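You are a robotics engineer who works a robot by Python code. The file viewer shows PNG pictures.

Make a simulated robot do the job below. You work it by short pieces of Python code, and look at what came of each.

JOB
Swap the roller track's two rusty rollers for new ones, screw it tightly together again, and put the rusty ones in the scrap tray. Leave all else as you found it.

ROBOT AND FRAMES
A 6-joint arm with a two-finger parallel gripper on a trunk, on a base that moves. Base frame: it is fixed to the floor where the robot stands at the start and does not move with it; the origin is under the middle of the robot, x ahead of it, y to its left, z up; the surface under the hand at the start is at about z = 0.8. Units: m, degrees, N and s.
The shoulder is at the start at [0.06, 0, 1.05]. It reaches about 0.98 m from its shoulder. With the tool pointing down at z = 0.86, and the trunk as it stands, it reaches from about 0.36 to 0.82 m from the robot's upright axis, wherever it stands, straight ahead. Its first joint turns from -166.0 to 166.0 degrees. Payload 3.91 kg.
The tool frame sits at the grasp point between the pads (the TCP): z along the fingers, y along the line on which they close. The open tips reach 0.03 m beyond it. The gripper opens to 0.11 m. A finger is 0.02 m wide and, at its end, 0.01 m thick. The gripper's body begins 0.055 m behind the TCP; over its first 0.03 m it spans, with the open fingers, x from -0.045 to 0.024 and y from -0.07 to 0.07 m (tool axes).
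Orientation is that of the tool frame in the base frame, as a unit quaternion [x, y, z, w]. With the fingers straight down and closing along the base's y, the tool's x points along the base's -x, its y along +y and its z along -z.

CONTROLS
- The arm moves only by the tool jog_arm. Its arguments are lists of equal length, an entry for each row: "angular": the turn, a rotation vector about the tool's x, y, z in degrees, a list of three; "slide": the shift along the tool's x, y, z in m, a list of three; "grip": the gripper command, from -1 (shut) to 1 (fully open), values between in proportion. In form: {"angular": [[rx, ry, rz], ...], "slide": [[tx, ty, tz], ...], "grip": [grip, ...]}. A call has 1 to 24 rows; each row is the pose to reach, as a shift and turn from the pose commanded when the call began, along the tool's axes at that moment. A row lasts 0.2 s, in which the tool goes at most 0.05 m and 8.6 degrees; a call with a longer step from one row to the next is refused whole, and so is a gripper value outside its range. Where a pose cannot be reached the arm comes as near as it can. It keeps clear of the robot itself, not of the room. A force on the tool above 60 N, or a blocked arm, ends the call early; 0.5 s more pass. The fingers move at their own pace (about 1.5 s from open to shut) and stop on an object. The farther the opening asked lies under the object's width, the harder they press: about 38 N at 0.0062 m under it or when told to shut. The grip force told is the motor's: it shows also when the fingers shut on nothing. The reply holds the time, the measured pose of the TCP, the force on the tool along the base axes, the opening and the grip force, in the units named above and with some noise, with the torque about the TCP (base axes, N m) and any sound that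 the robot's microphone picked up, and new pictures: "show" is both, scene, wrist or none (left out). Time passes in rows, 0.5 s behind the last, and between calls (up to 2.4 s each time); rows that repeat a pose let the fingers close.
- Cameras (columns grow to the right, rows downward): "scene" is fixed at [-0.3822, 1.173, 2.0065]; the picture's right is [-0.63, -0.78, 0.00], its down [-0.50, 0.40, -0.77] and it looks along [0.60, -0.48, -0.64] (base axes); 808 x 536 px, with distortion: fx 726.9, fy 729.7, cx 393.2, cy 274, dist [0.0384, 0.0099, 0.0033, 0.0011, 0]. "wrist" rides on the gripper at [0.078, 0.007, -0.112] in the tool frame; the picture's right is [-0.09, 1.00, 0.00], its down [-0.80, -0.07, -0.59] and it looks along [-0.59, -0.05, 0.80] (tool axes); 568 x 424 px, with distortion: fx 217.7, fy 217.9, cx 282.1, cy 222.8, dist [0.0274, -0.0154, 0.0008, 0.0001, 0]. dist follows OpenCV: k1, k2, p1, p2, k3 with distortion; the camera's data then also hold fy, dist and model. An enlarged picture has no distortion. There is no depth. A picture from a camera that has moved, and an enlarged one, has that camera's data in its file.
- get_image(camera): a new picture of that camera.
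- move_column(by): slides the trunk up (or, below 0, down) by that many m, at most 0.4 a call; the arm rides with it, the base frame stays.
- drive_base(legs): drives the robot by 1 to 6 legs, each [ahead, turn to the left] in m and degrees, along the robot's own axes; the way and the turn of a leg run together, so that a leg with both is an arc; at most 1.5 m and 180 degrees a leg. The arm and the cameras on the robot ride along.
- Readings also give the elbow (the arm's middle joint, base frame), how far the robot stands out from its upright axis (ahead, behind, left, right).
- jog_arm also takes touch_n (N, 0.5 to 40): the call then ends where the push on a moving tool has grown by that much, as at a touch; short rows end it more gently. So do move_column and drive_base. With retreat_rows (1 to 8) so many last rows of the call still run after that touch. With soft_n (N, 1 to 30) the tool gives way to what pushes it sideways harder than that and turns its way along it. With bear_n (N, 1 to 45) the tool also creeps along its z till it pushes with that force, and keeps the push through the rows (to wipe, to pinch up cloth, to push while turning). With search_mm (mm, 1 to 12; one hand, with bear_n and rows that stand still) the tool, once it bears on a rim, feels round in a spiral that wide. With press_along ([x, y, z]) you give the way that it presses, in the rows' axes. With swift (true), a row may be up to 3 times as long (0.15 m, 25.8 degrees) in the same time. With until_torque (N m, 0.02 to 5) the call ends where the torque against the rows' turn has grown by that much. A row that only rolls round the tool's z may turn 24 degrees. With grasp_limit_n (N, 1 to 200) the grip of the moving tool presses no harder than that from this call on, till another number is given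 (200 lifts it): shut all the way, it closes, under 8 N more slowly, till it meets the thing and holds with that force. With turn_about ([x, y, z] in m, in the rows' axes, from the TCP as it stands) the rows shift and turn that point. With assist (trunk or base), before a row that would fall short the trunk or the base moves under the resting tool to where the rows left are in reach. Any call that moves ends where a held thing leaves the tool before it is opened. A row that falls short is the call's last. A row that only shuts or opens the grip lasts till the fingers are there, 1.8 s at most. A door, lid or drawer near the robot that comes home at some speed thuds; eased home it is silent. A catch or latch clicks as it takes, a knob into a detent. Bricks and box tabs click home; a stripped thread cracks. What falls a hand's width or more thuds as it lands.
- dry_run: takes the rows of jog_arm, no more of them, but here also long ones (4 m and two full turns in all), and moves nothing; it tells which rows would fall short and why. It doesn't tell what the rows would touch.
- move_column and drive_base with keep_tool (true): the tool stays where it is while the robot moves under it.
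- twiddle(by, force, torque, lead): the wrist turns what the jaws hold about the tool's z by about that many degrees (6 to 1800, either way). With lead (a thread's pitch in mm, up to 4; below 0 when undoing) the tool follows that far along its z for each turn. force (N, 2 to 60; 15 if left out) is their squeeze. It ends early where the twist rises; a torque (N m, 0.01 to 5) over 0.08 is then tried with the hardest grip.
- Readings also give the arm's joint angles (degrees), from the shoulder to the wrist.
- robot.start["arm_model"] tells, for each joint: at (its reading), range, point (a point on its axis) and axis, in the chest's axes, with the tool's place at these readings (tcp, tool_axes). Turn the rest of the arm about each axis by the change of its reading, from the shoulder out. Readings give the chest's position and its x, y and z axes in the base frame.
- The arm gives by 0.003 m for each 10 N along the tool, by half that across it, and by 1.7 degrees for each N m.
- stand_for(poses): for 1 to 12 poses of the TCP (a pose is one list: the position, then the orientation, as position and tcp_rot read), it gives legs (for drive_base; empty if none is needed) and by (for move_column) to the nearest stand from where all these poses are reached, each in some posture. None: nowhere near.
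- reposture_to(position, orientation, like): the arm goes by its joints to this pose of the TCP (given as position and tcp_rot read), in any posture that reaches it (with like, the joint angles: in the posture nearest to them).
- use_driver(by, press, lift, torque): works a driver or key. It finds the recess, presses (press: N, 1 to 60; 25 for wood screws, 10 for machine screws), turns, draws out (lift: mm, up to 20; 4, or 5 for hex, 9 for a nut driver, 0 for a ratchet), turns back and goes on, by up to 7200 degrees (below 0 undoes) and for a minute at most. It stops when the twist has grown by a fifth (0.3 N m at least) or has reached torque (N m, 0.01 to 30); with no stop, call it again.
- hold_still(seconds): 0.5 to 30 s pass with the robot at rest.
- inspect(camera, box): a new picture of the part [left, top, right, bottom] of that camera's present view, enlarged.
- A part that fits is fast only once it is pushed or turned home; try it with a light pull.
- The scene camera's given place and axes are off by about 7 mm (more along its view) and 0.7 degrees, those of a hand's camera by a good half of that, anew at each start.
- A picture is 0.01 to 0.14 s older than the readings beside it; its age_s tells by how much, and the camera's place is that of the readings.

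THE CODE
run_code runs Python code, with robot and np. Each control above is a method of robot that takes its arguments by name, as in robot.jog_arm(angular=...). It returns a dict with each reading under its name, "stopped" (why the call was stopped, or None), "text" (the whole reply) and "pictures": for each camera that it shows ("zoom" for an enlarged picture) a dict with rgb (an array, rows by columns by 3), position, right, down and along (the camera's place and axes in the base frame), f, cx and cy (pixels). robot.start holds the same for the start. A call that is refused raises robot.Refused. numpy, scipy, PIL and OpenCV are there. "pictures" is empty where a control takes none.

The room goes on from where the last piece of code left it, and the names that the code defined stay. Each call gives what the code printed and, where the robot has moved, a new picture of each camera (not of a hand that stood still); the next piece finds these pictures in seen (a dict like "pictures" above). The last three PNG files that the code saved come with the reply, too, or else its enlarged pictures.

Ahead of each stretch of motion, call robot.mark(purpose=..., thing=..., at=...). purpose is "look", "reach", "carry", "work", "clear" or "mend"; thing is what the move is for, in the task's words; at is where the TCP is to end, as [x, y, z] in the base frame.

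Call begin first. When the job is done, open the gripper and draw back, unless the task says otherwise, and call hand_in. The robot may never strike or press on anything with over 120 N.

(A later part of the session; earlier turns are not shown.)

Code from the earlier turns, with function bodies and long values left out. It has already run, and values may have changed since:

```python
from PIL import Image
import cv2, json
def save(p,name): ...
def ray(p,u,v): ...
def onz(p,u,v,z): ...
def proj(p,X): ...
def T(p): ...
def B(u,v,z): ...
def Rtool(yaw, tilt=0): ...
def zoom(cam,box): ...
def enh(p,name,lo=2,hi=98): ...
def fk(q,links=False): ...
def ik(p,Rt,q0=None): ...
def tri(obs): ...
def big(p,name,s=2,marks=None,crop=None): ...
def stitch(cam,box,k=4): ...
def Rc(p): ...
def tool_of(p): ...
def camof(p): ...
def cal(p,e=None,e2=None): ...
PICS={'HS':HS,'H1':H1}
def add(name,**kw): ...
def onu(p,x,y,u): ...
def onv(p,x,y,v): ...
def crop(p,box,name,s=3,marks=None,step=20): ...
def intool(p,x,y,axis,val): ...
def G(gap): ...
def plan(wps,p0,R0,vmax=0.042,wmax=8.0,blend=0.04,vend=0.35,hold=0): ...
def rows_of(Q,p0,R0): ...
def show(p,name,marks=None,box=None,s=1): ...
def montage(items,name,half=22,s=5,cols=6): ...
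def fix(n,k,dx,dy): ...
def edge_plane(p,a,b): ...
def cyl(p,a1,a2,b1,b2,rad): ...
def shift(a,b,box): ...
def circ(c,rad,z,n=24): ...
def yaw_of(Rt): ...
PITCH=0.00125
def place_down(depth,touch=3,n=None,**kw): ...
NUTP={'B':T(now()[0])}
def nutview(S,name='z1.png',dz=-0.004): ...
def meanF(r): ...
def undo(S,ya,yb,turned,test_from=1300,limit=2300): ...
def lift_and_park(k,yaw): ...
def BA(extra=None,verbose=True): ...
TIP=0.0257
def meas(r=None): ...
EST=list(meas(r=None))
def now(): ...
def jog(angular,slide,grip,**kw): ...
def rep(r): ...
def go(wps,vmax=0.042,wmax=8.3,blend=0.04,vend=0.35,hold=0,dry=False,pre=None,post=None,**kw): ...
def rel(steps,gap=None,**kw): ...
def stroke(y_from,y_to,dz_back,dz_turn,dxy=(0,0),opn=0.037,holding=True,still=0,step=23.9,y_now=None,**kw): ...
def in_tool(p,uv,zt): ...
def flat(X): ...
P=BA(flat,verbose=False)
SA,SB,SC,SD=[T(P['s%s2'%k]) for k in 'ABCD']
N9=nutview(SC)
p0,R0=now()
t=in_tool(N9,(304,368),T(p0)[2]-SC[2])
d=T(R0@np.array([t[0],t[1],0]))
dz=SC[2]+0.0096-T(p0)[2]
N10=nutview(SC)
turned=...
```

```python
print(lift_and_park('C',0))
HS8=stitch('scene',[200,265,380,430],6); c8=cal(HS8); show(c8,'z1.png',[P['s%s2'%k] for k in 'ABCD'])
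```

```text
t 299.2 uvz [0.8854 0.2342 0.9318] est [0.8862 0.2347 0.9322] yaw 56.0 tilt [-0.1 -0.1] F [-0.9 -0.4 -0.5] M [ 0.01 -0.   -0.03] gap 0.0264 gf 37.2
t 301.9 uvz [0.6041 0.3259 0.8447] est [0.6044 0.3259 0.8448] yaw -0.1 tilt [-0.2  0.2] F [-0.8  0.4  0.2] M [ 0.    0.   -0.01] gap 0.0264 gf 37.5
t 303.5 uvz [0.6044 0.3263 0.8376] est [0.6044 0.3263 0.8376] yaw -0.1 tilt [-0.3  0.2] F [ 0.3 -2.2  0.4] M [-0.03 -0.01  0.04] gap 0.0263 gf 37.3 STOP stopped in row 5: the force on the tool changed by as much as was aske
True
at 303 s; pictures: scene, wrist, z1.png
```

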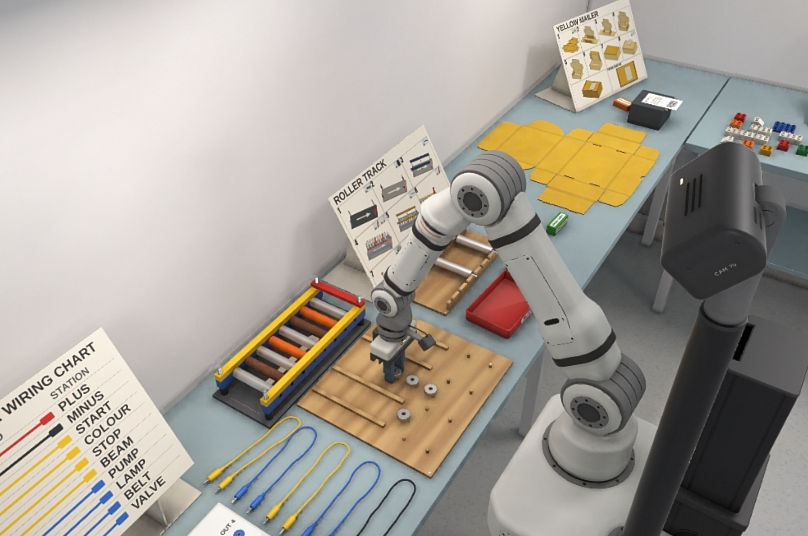

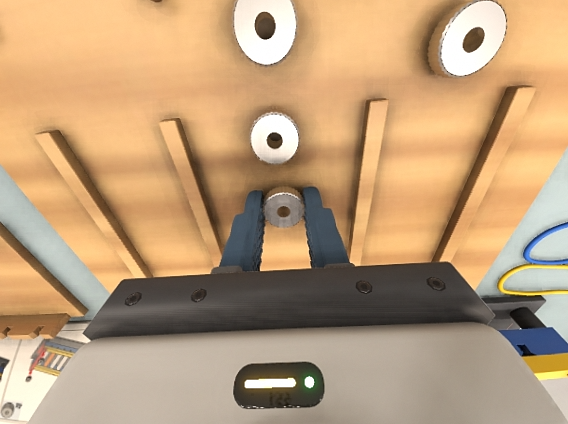

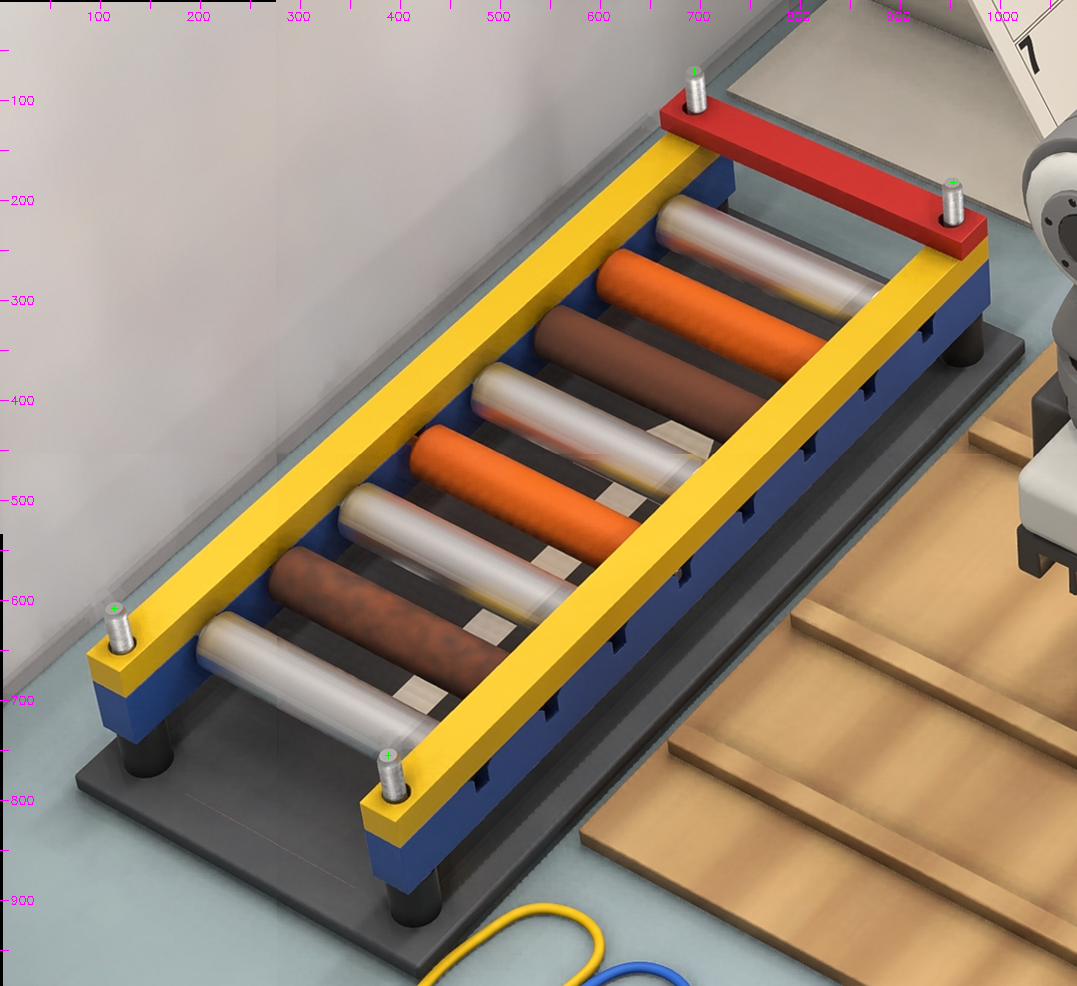

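```python
P=BA(flat,verbose=False); SA,SB,SC,SD=[T(P['s%s2'%k]) for k in 'ABCD']; print(SA,SB,SC,SD); c8=cal(HS8)
TY=np.degrees(np.arctan2(-(SB[0]+SA[0]-SC[0]-SD[0]),(SB[1]+SA[1]-SC[1]-SD[1]))); print('track yaw',TY,np.degrees(np.arctan2(SC[1]+SA[1]-SD[1]-SB[1],SC[0]+SA[0]-SD[0]-SB[0])))
def barpts(c,L,W,z0,z1,yaw):
    a=np.radians(yaw); e1=np.array([np.cos(a),np.sin(a)]); e2=np.array([-np.sin(a),np.cos(a)])
    return np.array([B(*(np.array(c[:2])+e1*L/2*i+e2*W/2*j),z) for i in(-1,1) for j in(-1,1) for z in(z0,z1)])
mk=np.vstack([barpts((SC+SD)/2,0.142,0.018,0.871,0.881,TY),barpts((SB+SD)/2,0.35,0.016,0.858,0.871,TY+90),barpts((SA+SC)/2,0.35,0.016,0.858,0.871,TY+90)])
crop(c8,[640,50,1020,300],'z1.png',3.5,mk); crop(c8,[60,580,460,920],'z2.png',3,mk)
```

```text
wrist [-2.0832 -1.7494  2.7879] [ 0.5437  0.2524 -0.2494] sd [0.299  1.8158 2.4432] [0.1087 0.0917 0.0818]
scene [-3.3206 -0.7569  8.6813] [ 0.1534 -0.4875  0.0163]
finger [0.0257 0.0094] [0.003  0.0002]
big res [] [[-0.1, 0.3], [0.5, -0.7], [-1.2, 0.2], [-0.9, 2.6], [-0.7, -0.1], [0.7, 0.5]]
[0.8832 0.5656 0.8911] [0.7594 0.5643 0.8911] [0.8861 0.2359 0.9007] [0.7623 0.2346 0.9007]
track yaw 0.5064627769479522 0.5754404205794894
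at 303 s; pictures: z1.png, z2.png
```

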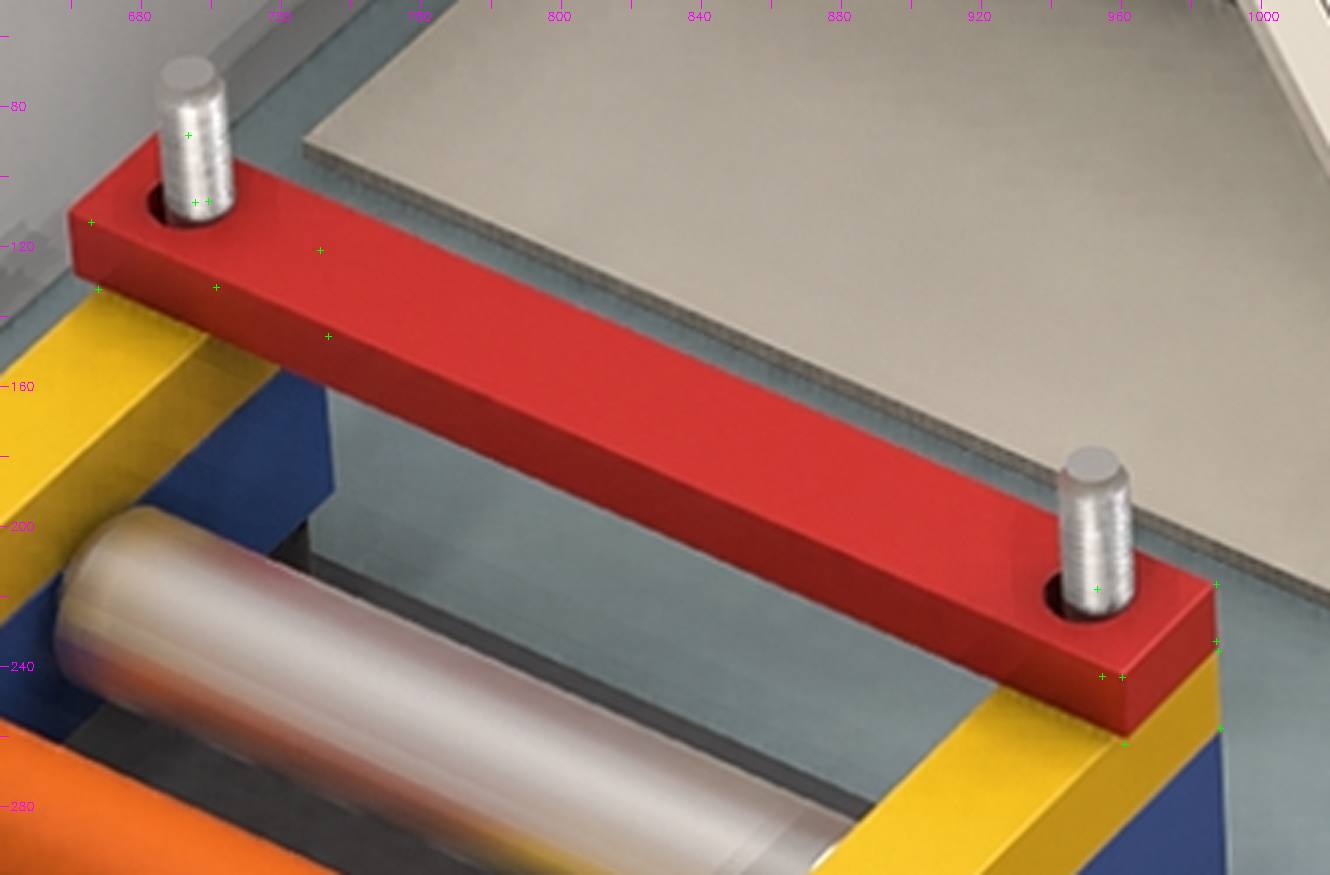

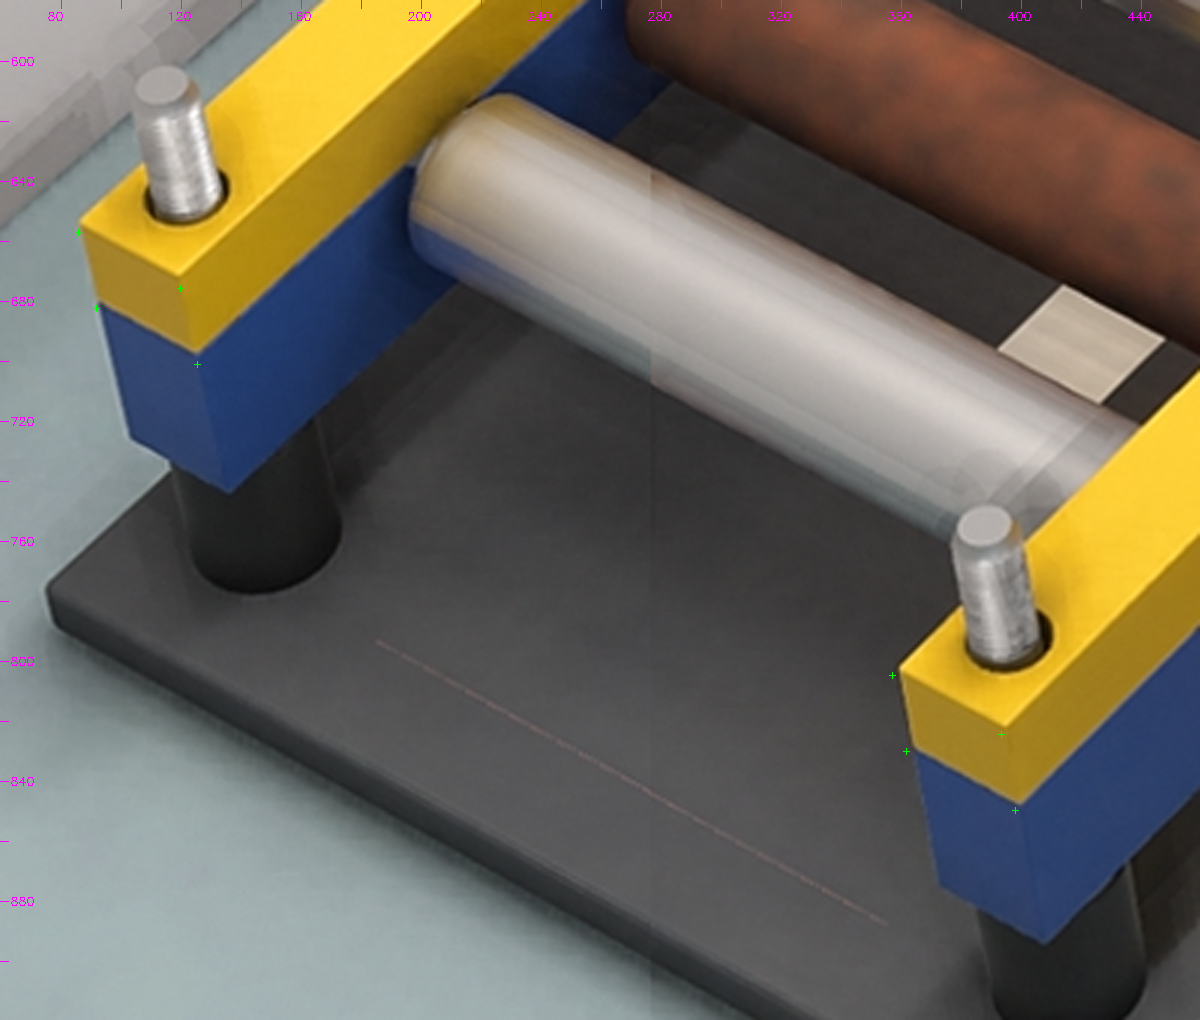

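```python
TY=0.55
RC=(SC+SD)/2
EST[0][2]+=0.0015
robot.mark(purpose='reach',thing='red end bar',at=B(RC[0],RC[1],0.9002).tolist())
r=go([(*NUTP['C'][:2],0.94,0,0.036),(RC[0],RC[1],0.955,TY,0.031),(RC[0],RC[1],0.9005,TY,0.031)],pre=0.038,blend=[0.06,0.03],vend=0.2,hold=1)
R1=stitch('wrist',[200,0,370,270],4); show(cal(R1),'z1.png',barpts(RC,0.144,0.018,0.872,0.882,TY)); save(zoom('scene',[300,255,380,320]),'z2.png')
```

```text
t 306.8 uvz [0.8261 0.2345 0.9016] est [0.8254 0.2347 0.9012] yaw 0.4 tilt [0.1 0. ] F [ 0.5  0.5 -0.7] M [0.   0.01 0.04] gap 0.0316 gf 0.0
at 307 s; pictures: scene, wrist, z1.png, z2.png
```

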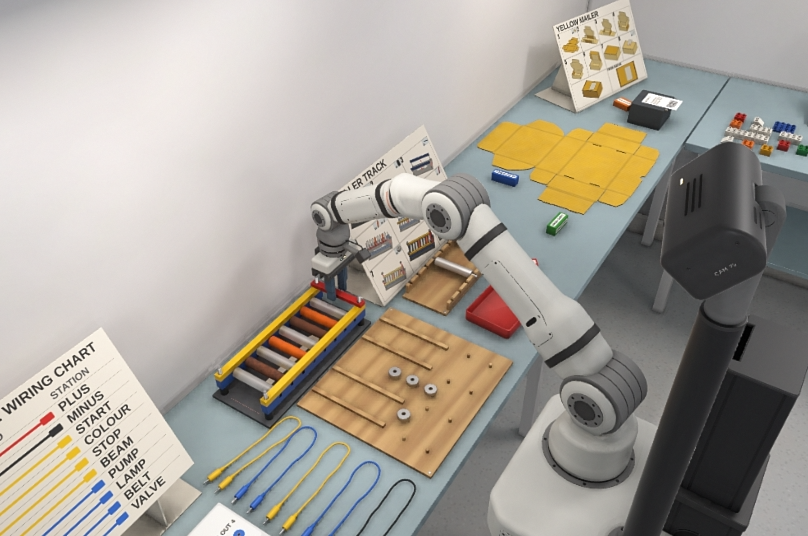

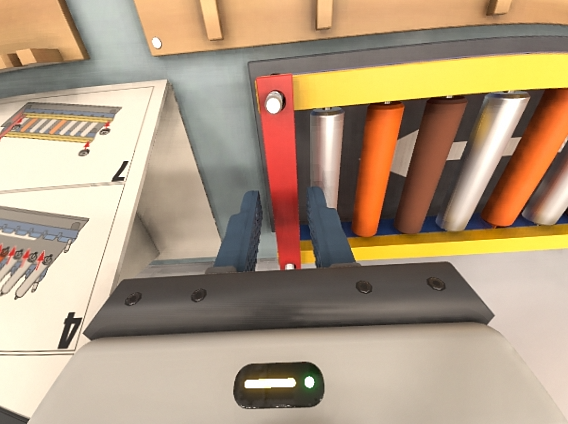

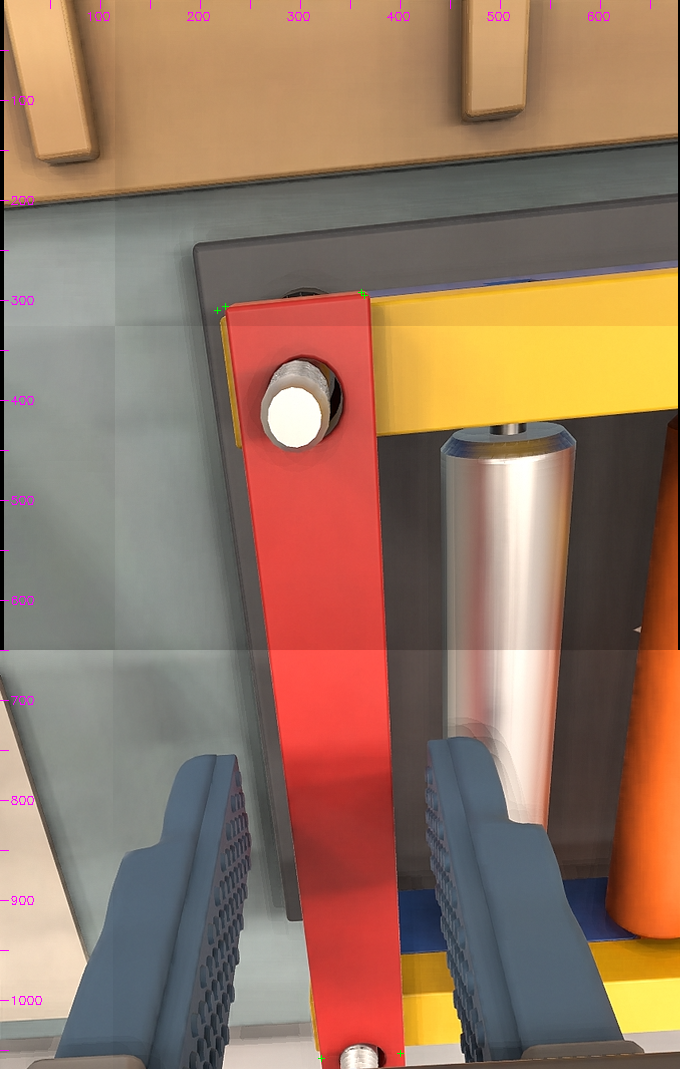

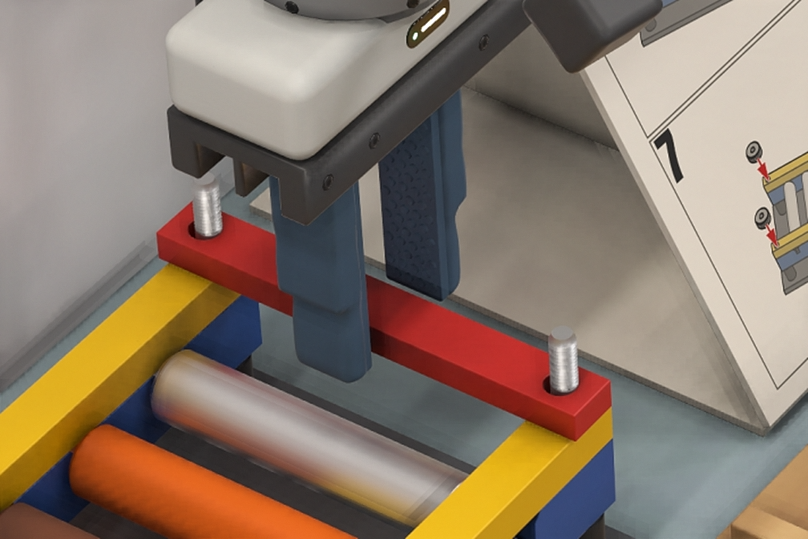

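```python
PICS['R1']=R1; add('sD2',R1=(294,417))
robot.mark(purpose='carry',thing='red end bar',at=B(0.57,0.2325,0.838).tolist())
r=rel([(0,0,0)],gap=0.008)
R2=stitch('wrist',[200,0,370,270],4); REF={'red':now()}
r=rel([(0,0,0.005*i) for i in range(1,8)],touch_n=10)
R3=stitch('wrist',[200,0,370,270],4)
Image.fromarray(np.hstack([crop(R2,[0,0,680,1060],None,1,step=50),crop(R3,[0,0,680,1060],None,1,step=50)])).save('z1.png')
save(zoom('scene',[300,245,380,320]),'z2.png')
```

```text
t 307.6 uvz [0.8264 0.2344 0.9012] est [0.8257 0.2347 0.9012] yaw 0.4 tilt [0.1 0. ] F [-0.1  0.  -0.1] M [-0.03  0.02  0.01] gap 0.0167 gf 36.5
t 309.5 uvz [0.8248 0.2339 0.9342] est [0.8254 0.2344 0.9355] yaw 0.4 tilt [0.2 0.1] F [-0.4 -0.1 -0.4] M [-0.01  0.03  0.04] gap 0.0167 gf 36.5
at 309 s; pictures: scene, wrist, z1.png, z2.png
```

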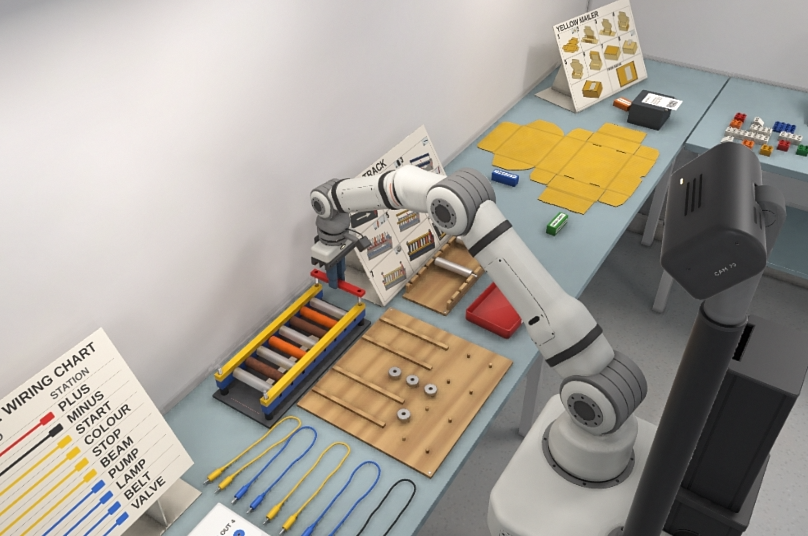

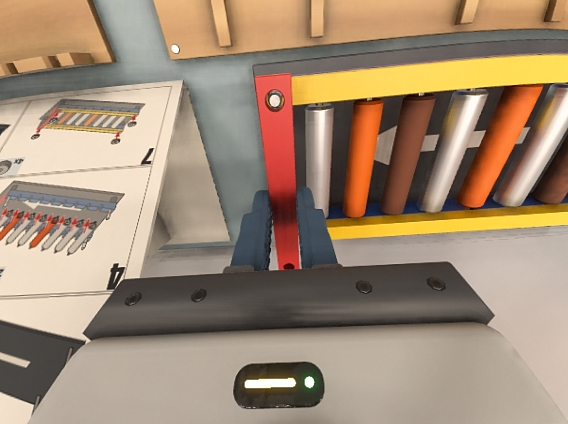

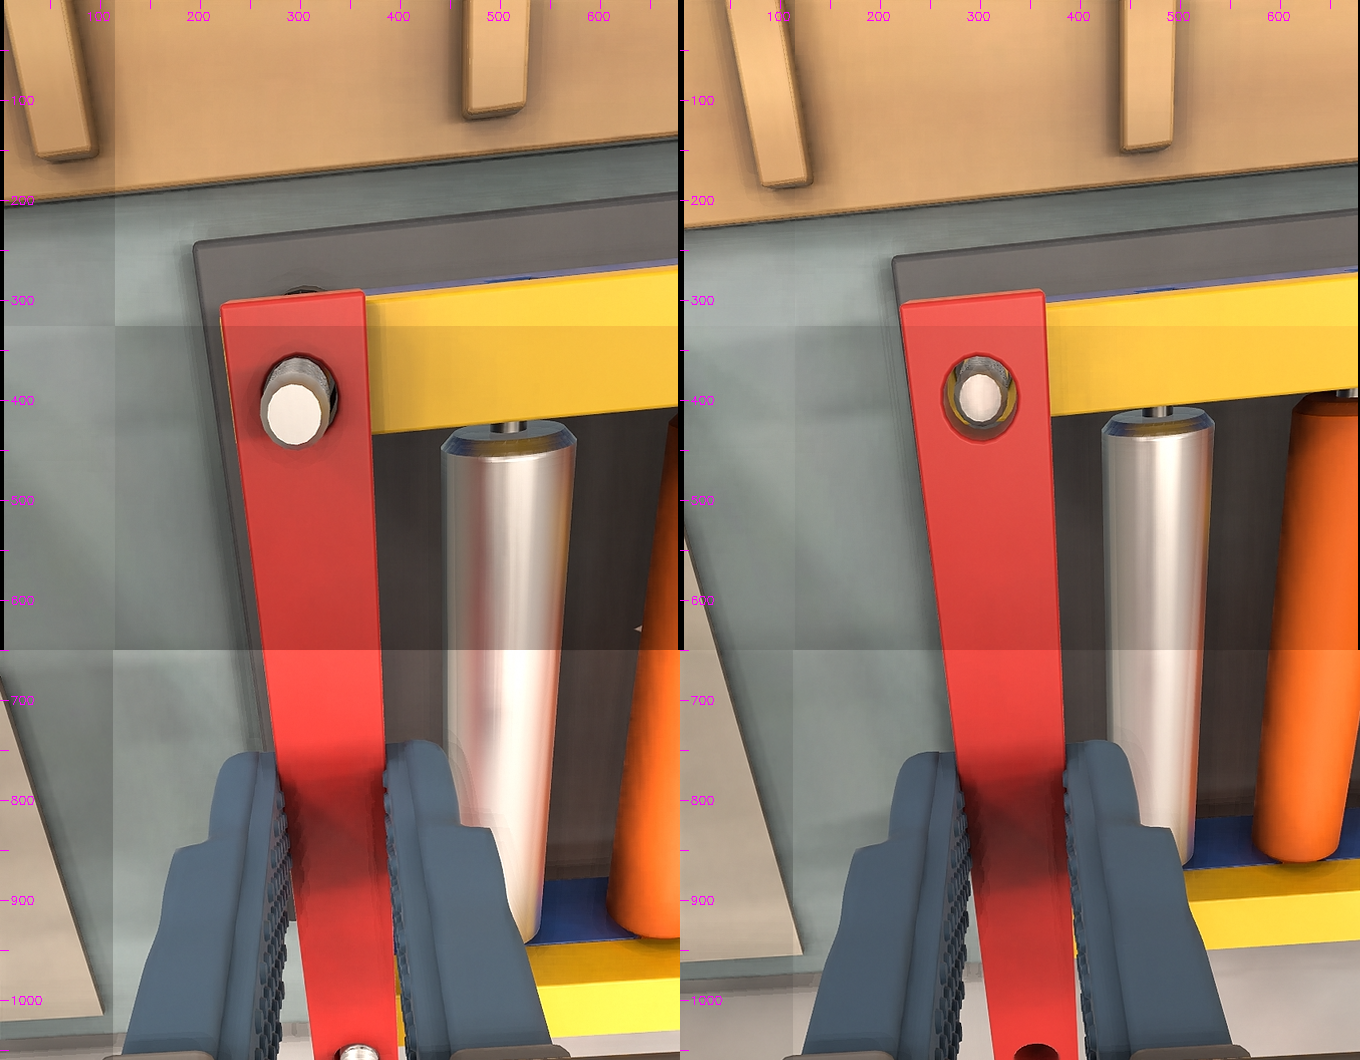

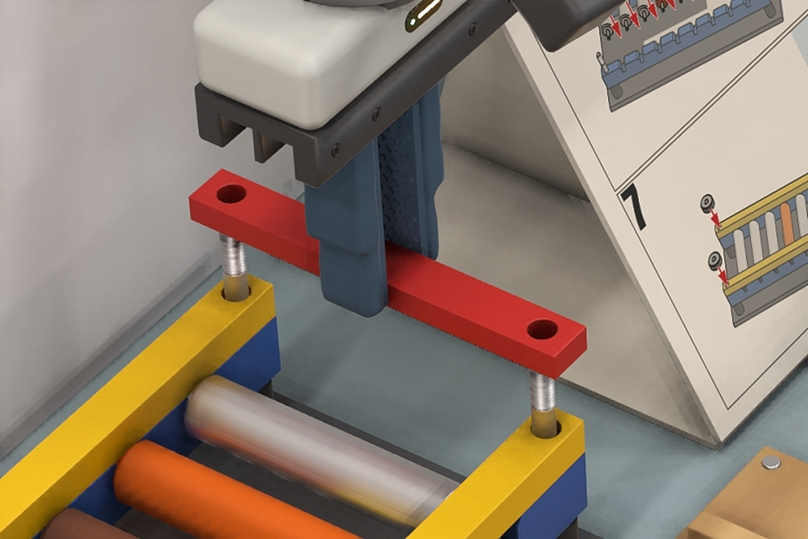

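```python
p=T(now()[0])
r=go([(p[0]-0.01,p[1],0.955,TY,0.008),(0.57,0.2325,0.95,0.3,0.008),(0.57,0.2325,0.845,0.3,0.008)],blend=[0.015,0.06])
r=place_down(0.010); PARK={'red':T(now()[0])}
save(zoom('scene',[370,300,470,400]),'z1.png')
```

```text
t 311.9 uvz [0.5721 0.2345 0.8427] est [0.5714 0.2338 0.8435] yaw 0.5 tilt [-0.2  0.2] F [ 1.5 -1.1  0. ] M [ 0.03 -0.01 -0.02] gap 0.0167 gf 36.2
t 313.1 uvz [0.5709 0.2349 0.8402] est [0.5709 0.2349 0.8402] yaw 0.4 tilt [-0.2  0.1] F [0.4 0.4 1.7] M [ 0.02 -0.06 -0.03] gap 0.0167 gf 36.2 STOP stopped in row 4: the force on the tool changed by as much as was aske
at 313 s; pictures: scene, wrist, z1.png
```

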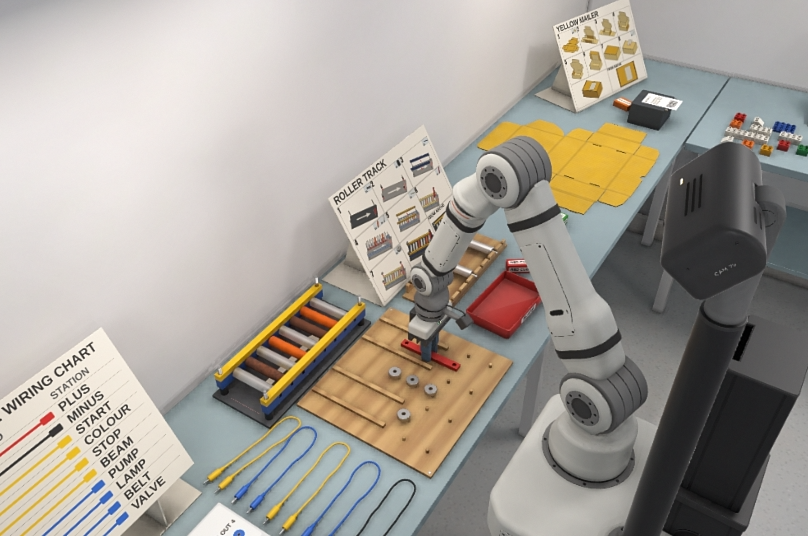

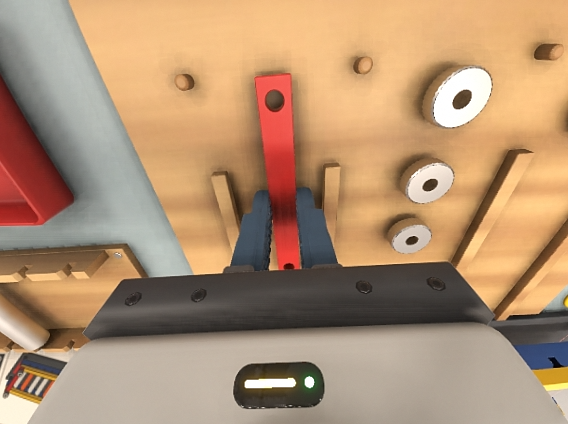

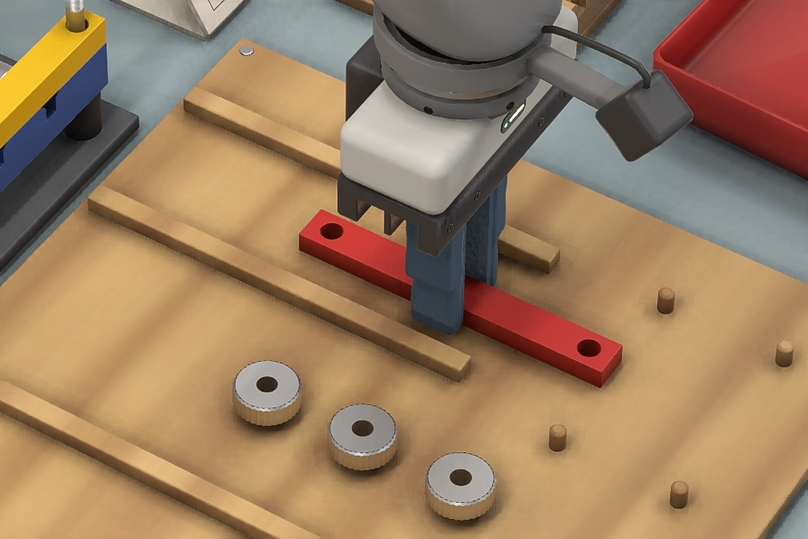

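```python
R4=stitch('wrist',[200,0,370,270],4)
FC=(SA+SC)/2; NC=(SB+SD)/2; print(FC,NC)
EST[0][2]+=0.0005
robot.mark(purpose='reach',thing='far yellow strip',at=B(FC[0],FC[1],0.8882).tolist())
r=go([(*PARK['red'][:2],0.94,5,0.028),(FC[0],FC[1],0.945,90+TY,0.03),(FC[0],FC[1],0.8885,90+TY,0.03)],pre=0.028,blend=[0.06,0.03],vend=0.2,hold=1)
F1=stitch('wrist',[200,0,370,270],4); show(cal(F1),'z1.png',barpts(FC,0.2,0.016,0.859,0.872,TY+90)); save(zoom('scene',[200,250,380,400]),'z2.png')
```

```text
[0.8846 0.4007 0.8959] [0.7609 0.3995 0.8959]
t 317.3 uvz [0.8829 0.3999 0.8882] est [0.8835 0.4002 0.8883] yaw 90.4 tilt [0.  0.1] F [-0.3 -0.2 -0.2] M [0.01 0.03 0.  ] gap 0.0296 gf 0.1
at 317 s; pictures: scene, wrist, z1.png, z2.png
```

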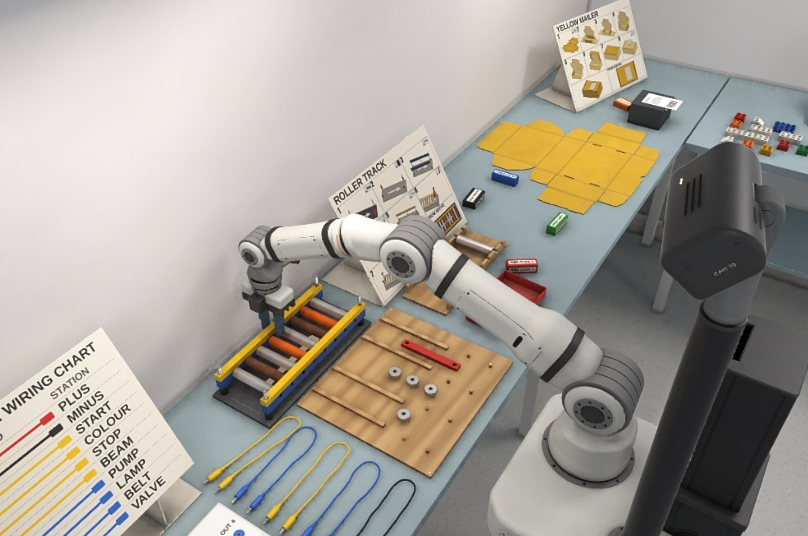

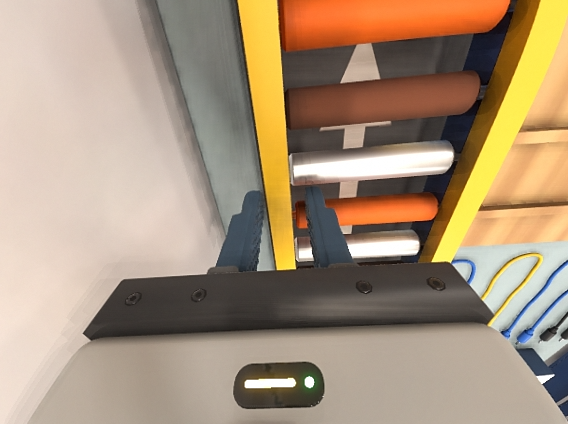

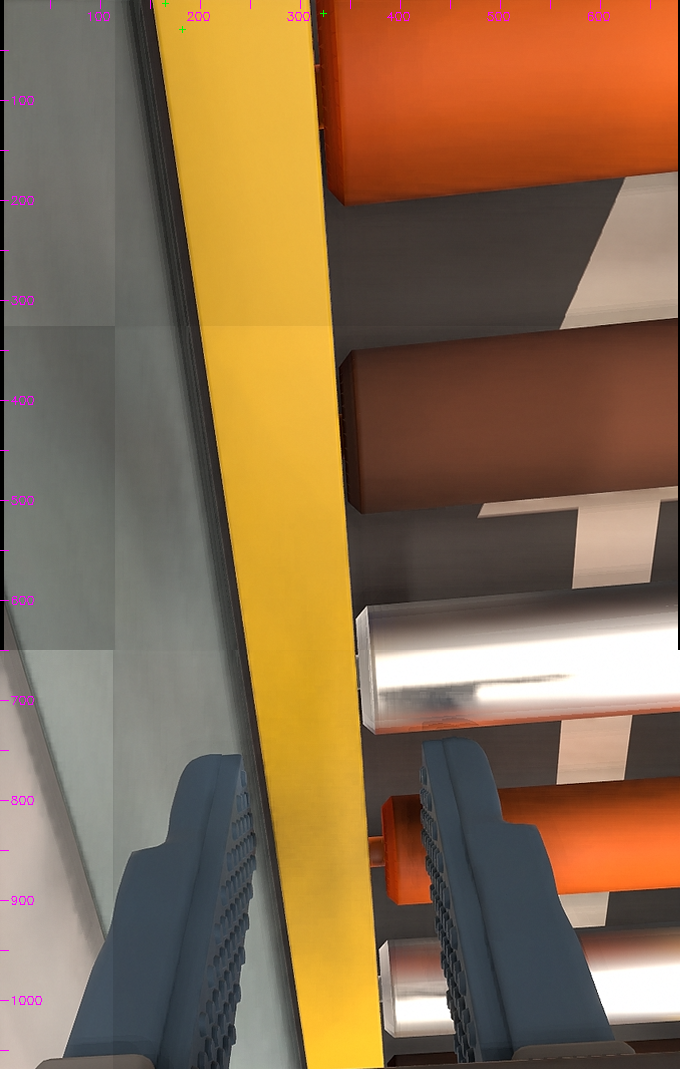

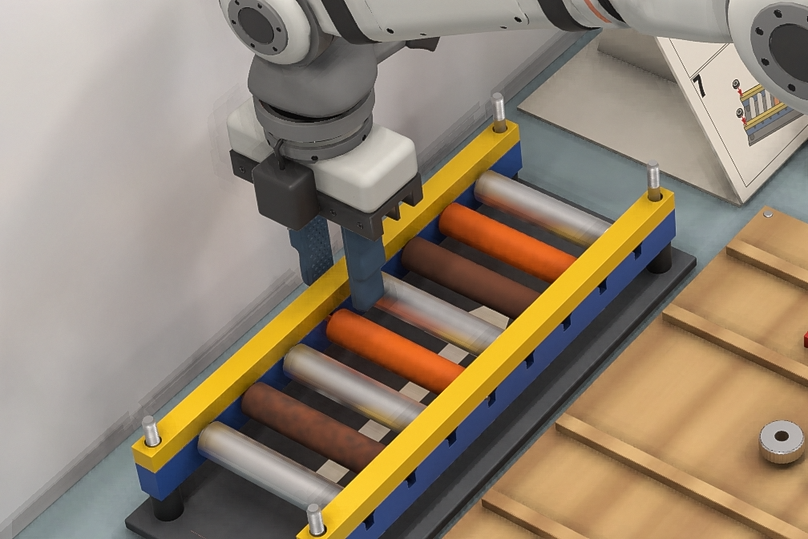

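```python
def yellow_edges(p,rows,zt):
    a=p['rgb'].astype(float); hsv=cv2.cvtColor(p['rgb'].astype('uint8'),cv2.COLOR_RGB2HSV)
    m=(hsv[...,0]>=18)&(hsv[...,0]<=30)&(hsv[...,1]>150)&(hsv[...,2]>140)
    out=[]
    for y in rows:
        xs=np.where(m[y])[0]
        if len(xs)<20: continue
        seg=np.split(xs,np.where(np.diff(xs)>2)[0]+1); s=max(seg,key=len)
        out.append((in_tool(p,(s[0]-.5,y),zt),in_tool(p,(s[-1]+.5,y),zt)))
    return np.array(out)
def strip_in_hand(p,zt,rows=range(20,1040,30)):
    E=yellow_edges(p,rows,zt); fits=[np.polyfit(E[:,k,0],E[:,k,1],1) for k in (0,1)]
    print('edges y at x=0',fits[0][1]*1e3,fits[1][1]*1e3,'width',(fits[1][1]-fits[0][1])*1e3,'angles',np.degrees([fits[0][0],fits[1][0]]))
    return (fits[0][1]+fits[1][1])/2,np.degrees((fits[0][0]+fits[1][0])/2)
print(strip_in_hand(F1,0.8883-0.872))
print(in_tool(F1,(243,755),TIP),in_tool(F1,(423,742),TIP))
```

```text
edges y at x=0 -10.65804212259126 5.119495520727203 width 15.777537643318462 angles [-0.1796 -0.1382]
(np.float64(-0.002769273300932028), np.float64(-0.15894080871270774))
[ 0.0092 -0.0152  0.0257] [0.0092 0.0157 0.0257]
at 317 s; pictures: none, as the robot has not moved
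```

```python
robot.mark(purpose='carry',thing='far yellow strip',at=B(0.664,0.36,0.848).tolist())
r=rel([(0.0024,0.0004,0),(0.0024,0.0004,0,0,0.006)])
REF['far']=now(); F2=stitch('wrist',[200,0,470,270],4); SF2=stitch('scene',[200,250,380,400],6)
r=rel([(0,0,0.006*i) for i in range(1,9)],touch_n=10)
F3=stitch('wrist',[200,0,470,270],4); SF3=stitch('scene',[200,250,380,400],6); show(SF3,'z1.png')
```

```text
t 318.1 uvz [0.8852 0.3994 0.8881] est [0.8857 0.4002 0.8882] yaw 90.3 tilt [0.  0.2] F [-1.3 -0.3  0.1] M [-0.01  0.01 -0.03] gap 0.0149 gf 36.2
t 320.4 uvz [0.8869 0.3995 0.9352] est [0.8862 0.3999 0.9358] yaw 90.4 tilt [0.  0.1] F [-0.2 -0.  -0.6] M [ 0.01 -0.03 -0.02] gap 0.0149 gf 35.7
at 320 s; pictures: scene, wrist, z1.png
```

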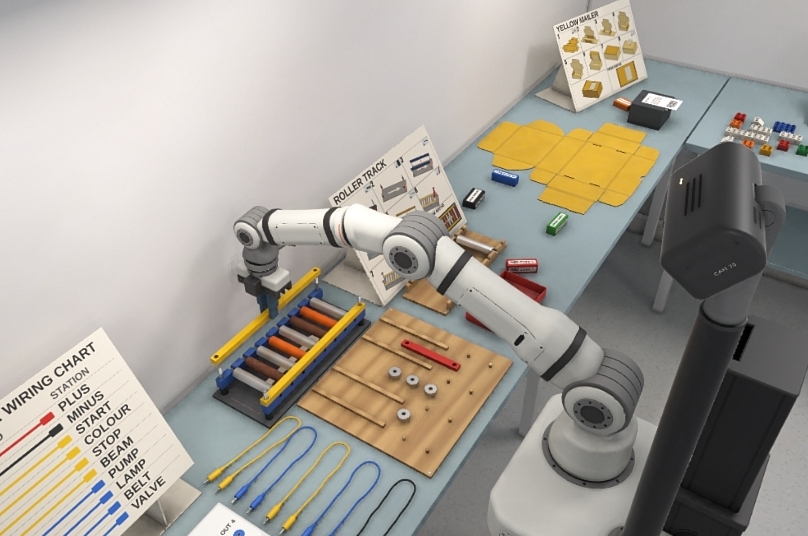

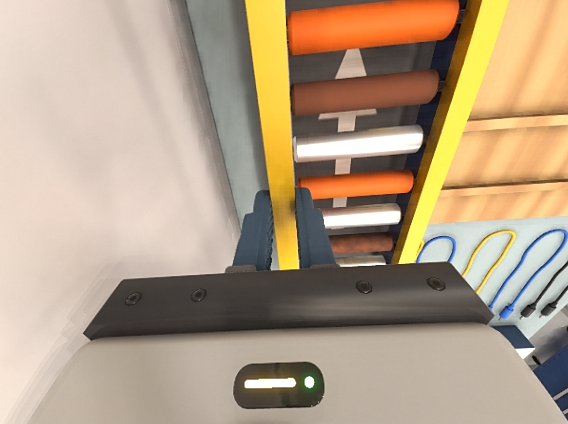

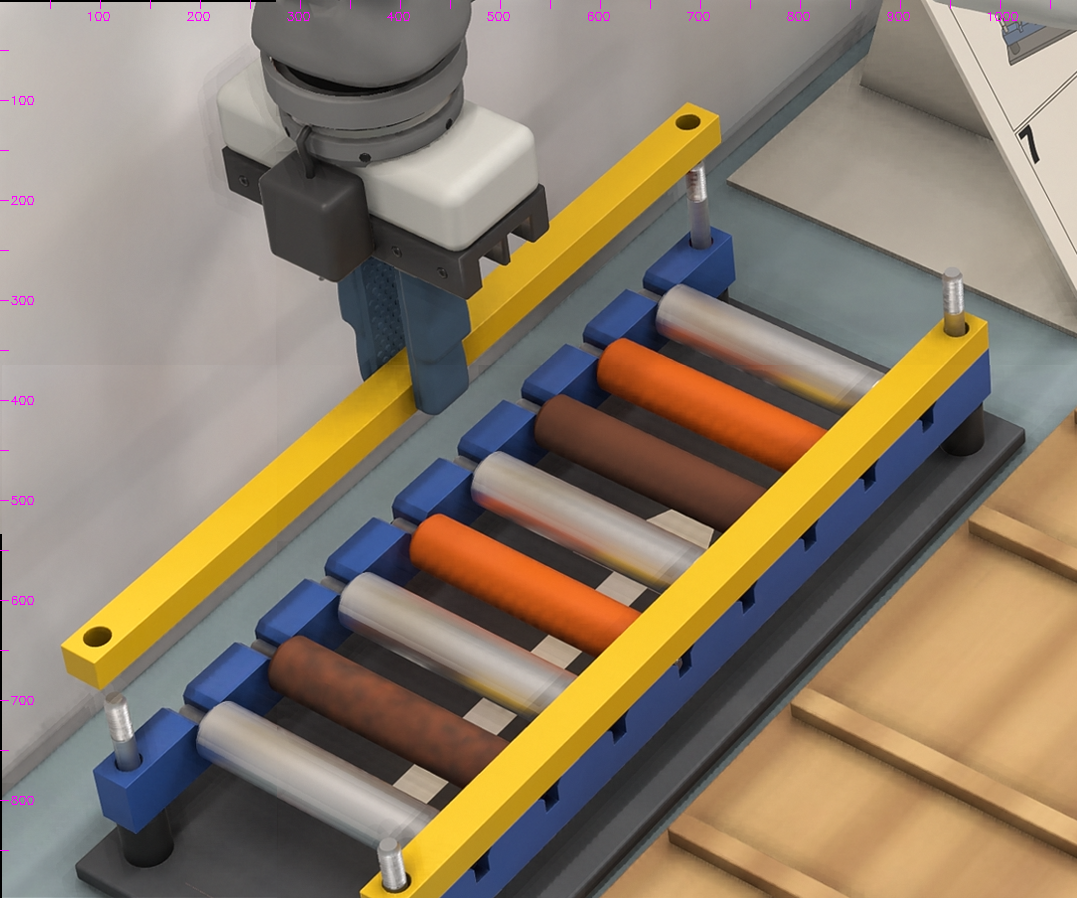

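```python
p=T(now()[0])
r=go([(p[0]-0.008,p[1],0.955,90+TY,0.006),(0.664,0.358,0.955,90.3,0.006),(0.664,0.358,0.853,90.3,0.006)],blend=[0.015,0.05],vmax=0.038)
r=place_down(0.010); PARK['far']=T(now()[0])
F4=stitch('wrist',[200,0,470,270],4); SF4=stitch('scene',[300,300,440,440],6); show(SF4,'z1.png')
```

```text
t 322.9 uvz [0.6632 0.3604 0.8521] est [0.6635 0.3596 0.8524] yaw 90.4 tilt [0. 0.] F [-0.4  0.1 -0.1] M [ 0.01 -0.01  0.01] gap 0.0149 gf 36.3
t 324.3 uvz [0.6636 0.3575 0.8482] est [0.6636 0.3575 0.8482] yaw 90.4 tilt [0.  0.1] F [-0.5 -0.8  1.6] M [-0.37 -0.04 -0.07] gap 0.0149 gf 35.9 STOP stopped in row 4: the force on the tool changed by as much as was aske
at 324 s; pictures: scene, wrist, z1.png
```

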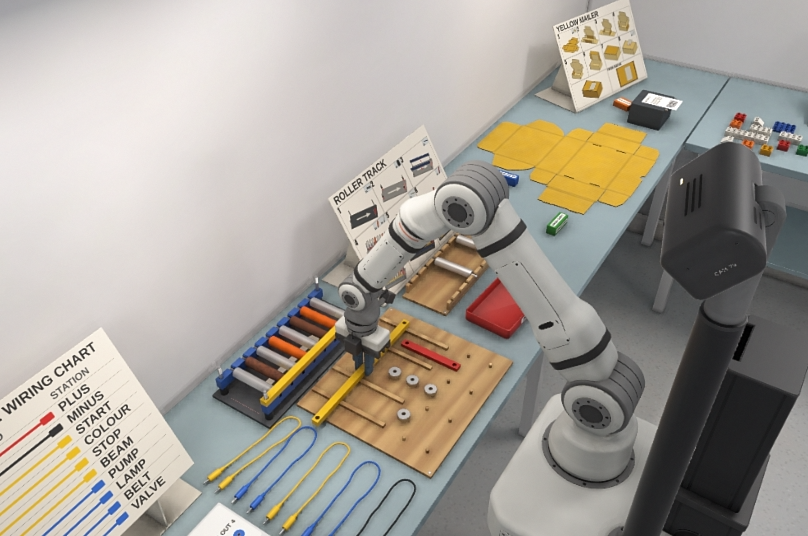

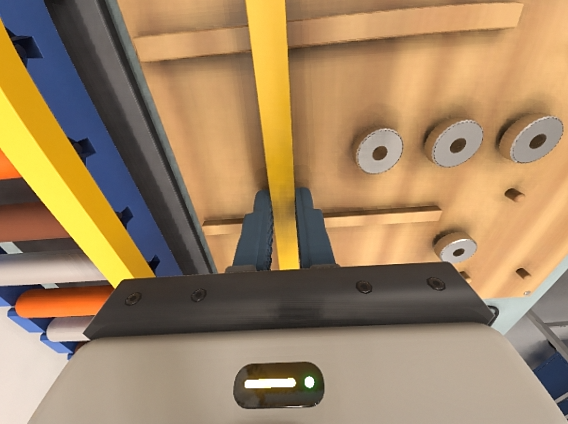

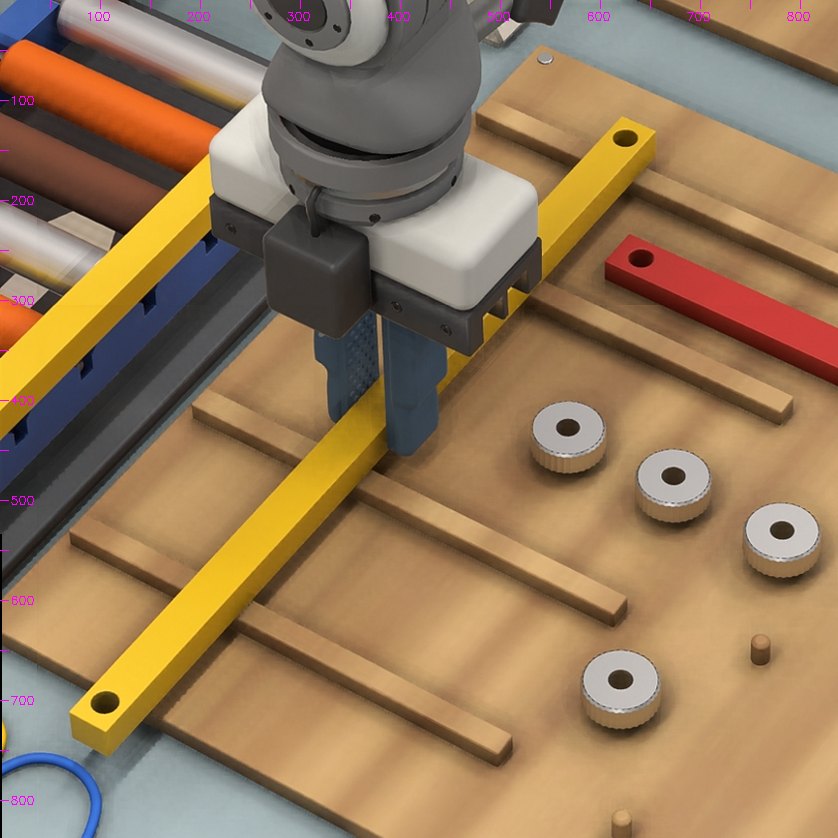

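```python
robot.mark(purpose='reach',thing='near yellow strip',at=B(NC[0],NC[1],0.8882).tolist())
r=go([(*PARK['far'][:2],0.935,90.4,0.028),(NC[0],NC[1],0.935,90+TY,0.03),(NC[0],NC[1],0.8885,90+TY,0.03)],pre=0.028,blend=[0.035,0.025],vend=0.2,hold=1,vmax=0.035)
G1=stitch('wrist',[200,0,370,270],4); off,ang=strip_in_hand(G1,T(now()[0])[2]-0.872); show(cal(G1),'z1.png')
```

```text
t 327.2 uvz [0.762  0.3991 0.8872] est [0.7615 0.3993 0.8878] yaw 90.2 tilt [-0.2 -0.4] F [-0.4  0.7  0. ] M [-0.01 -0.01  0.  ] gap 0.0298 gf 0.0
edges y at x=0 -7.491078695185644 8.365535964489197 width 15.856614659674841 angles [-0.1945 -0.1485]
at 327 s; pictures: scene, wrist, z1.png
```

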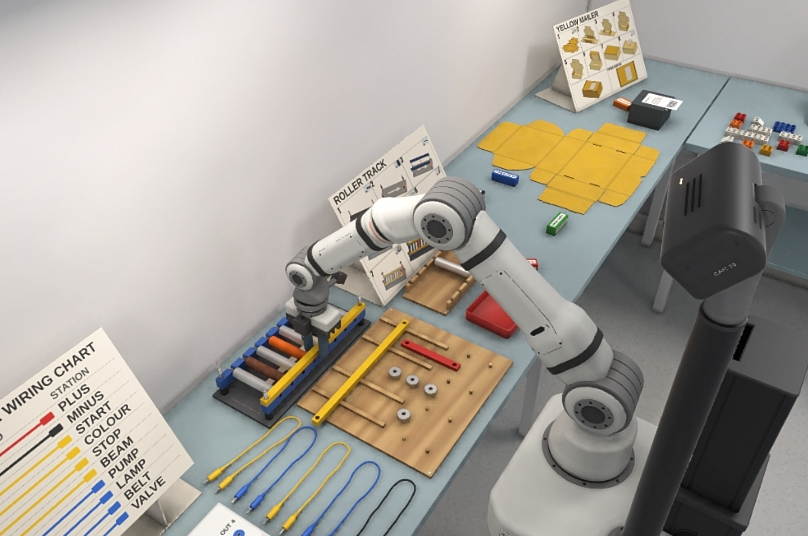

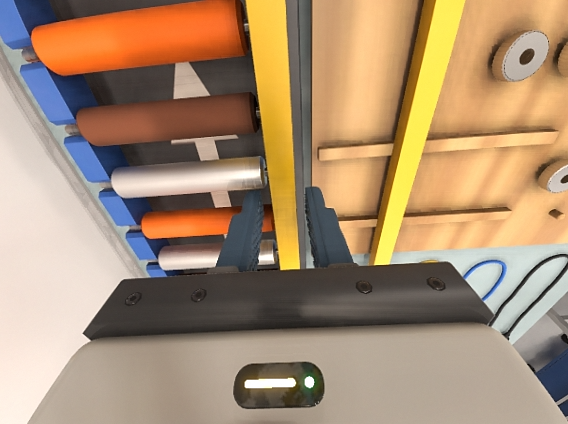

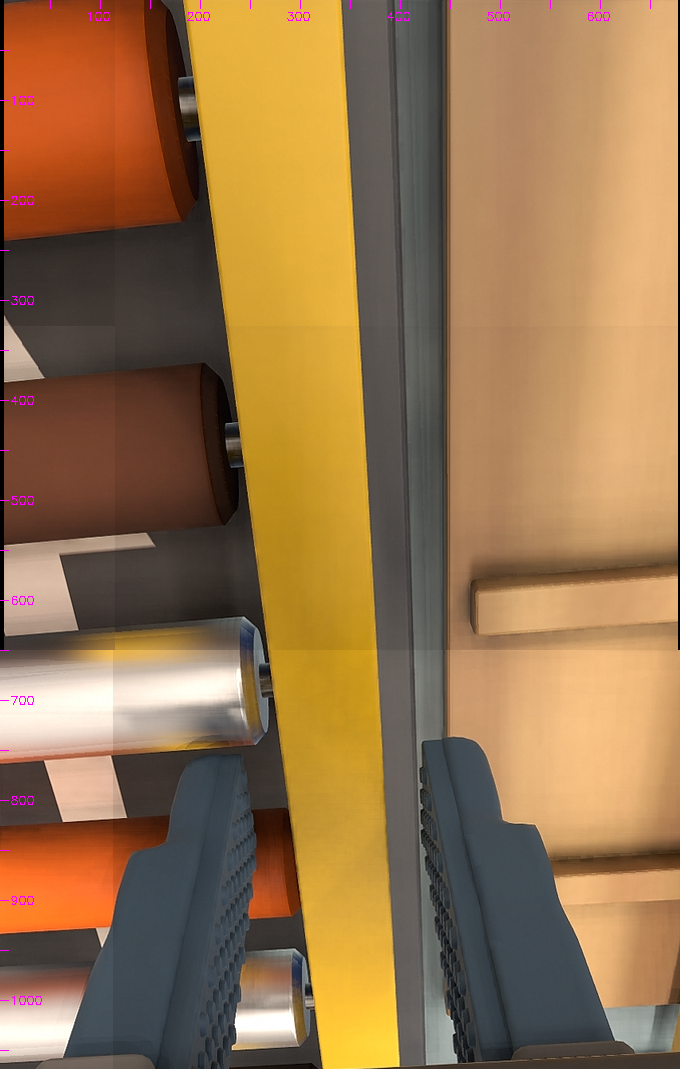

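```python
robot.mark(purpose='carry',thing='near yellow strip',at=B(0.707,0.358,0.848).tolist())
r=rel([(0,0,0)],gap=0.006)
REF['near']=now(); G2=stitch('wrist',[100,0,370,270],4); SG2=stitch('scene',[200,250,380,400],6)
r=rel([(0,0,0.006*i) for i in range(1,9)],touch_n=10)
G3=stitch('wrist',[100,0,370,270],4); SG3=stitch('scene',[200,250,380,420],6); show(SG3,'z1.png')
```

```text
t 328.0 uvz [0.762  0.3991 0.8871] est [0.7616 0.3992 0.8876] yaw 90.2 tilt [-0.3 -0.4] F [-0.3 -0.3 -0. ] M [-0.05 -0.02 -0.02] gap 0.0153 gf 36.4
t 330.4 uvz [0.7623 0.3988 0.9361] est [0.7619 0.399  0.9358] yaw 90.7 tilt [-0.2 -0.2] F [-0.2 -0.3 -1. ] M [ 0.01 -0.03 -0.03] gap 0.0153 gf 36.8
at 330 s; pictures: scene, wrist, z1.png
```

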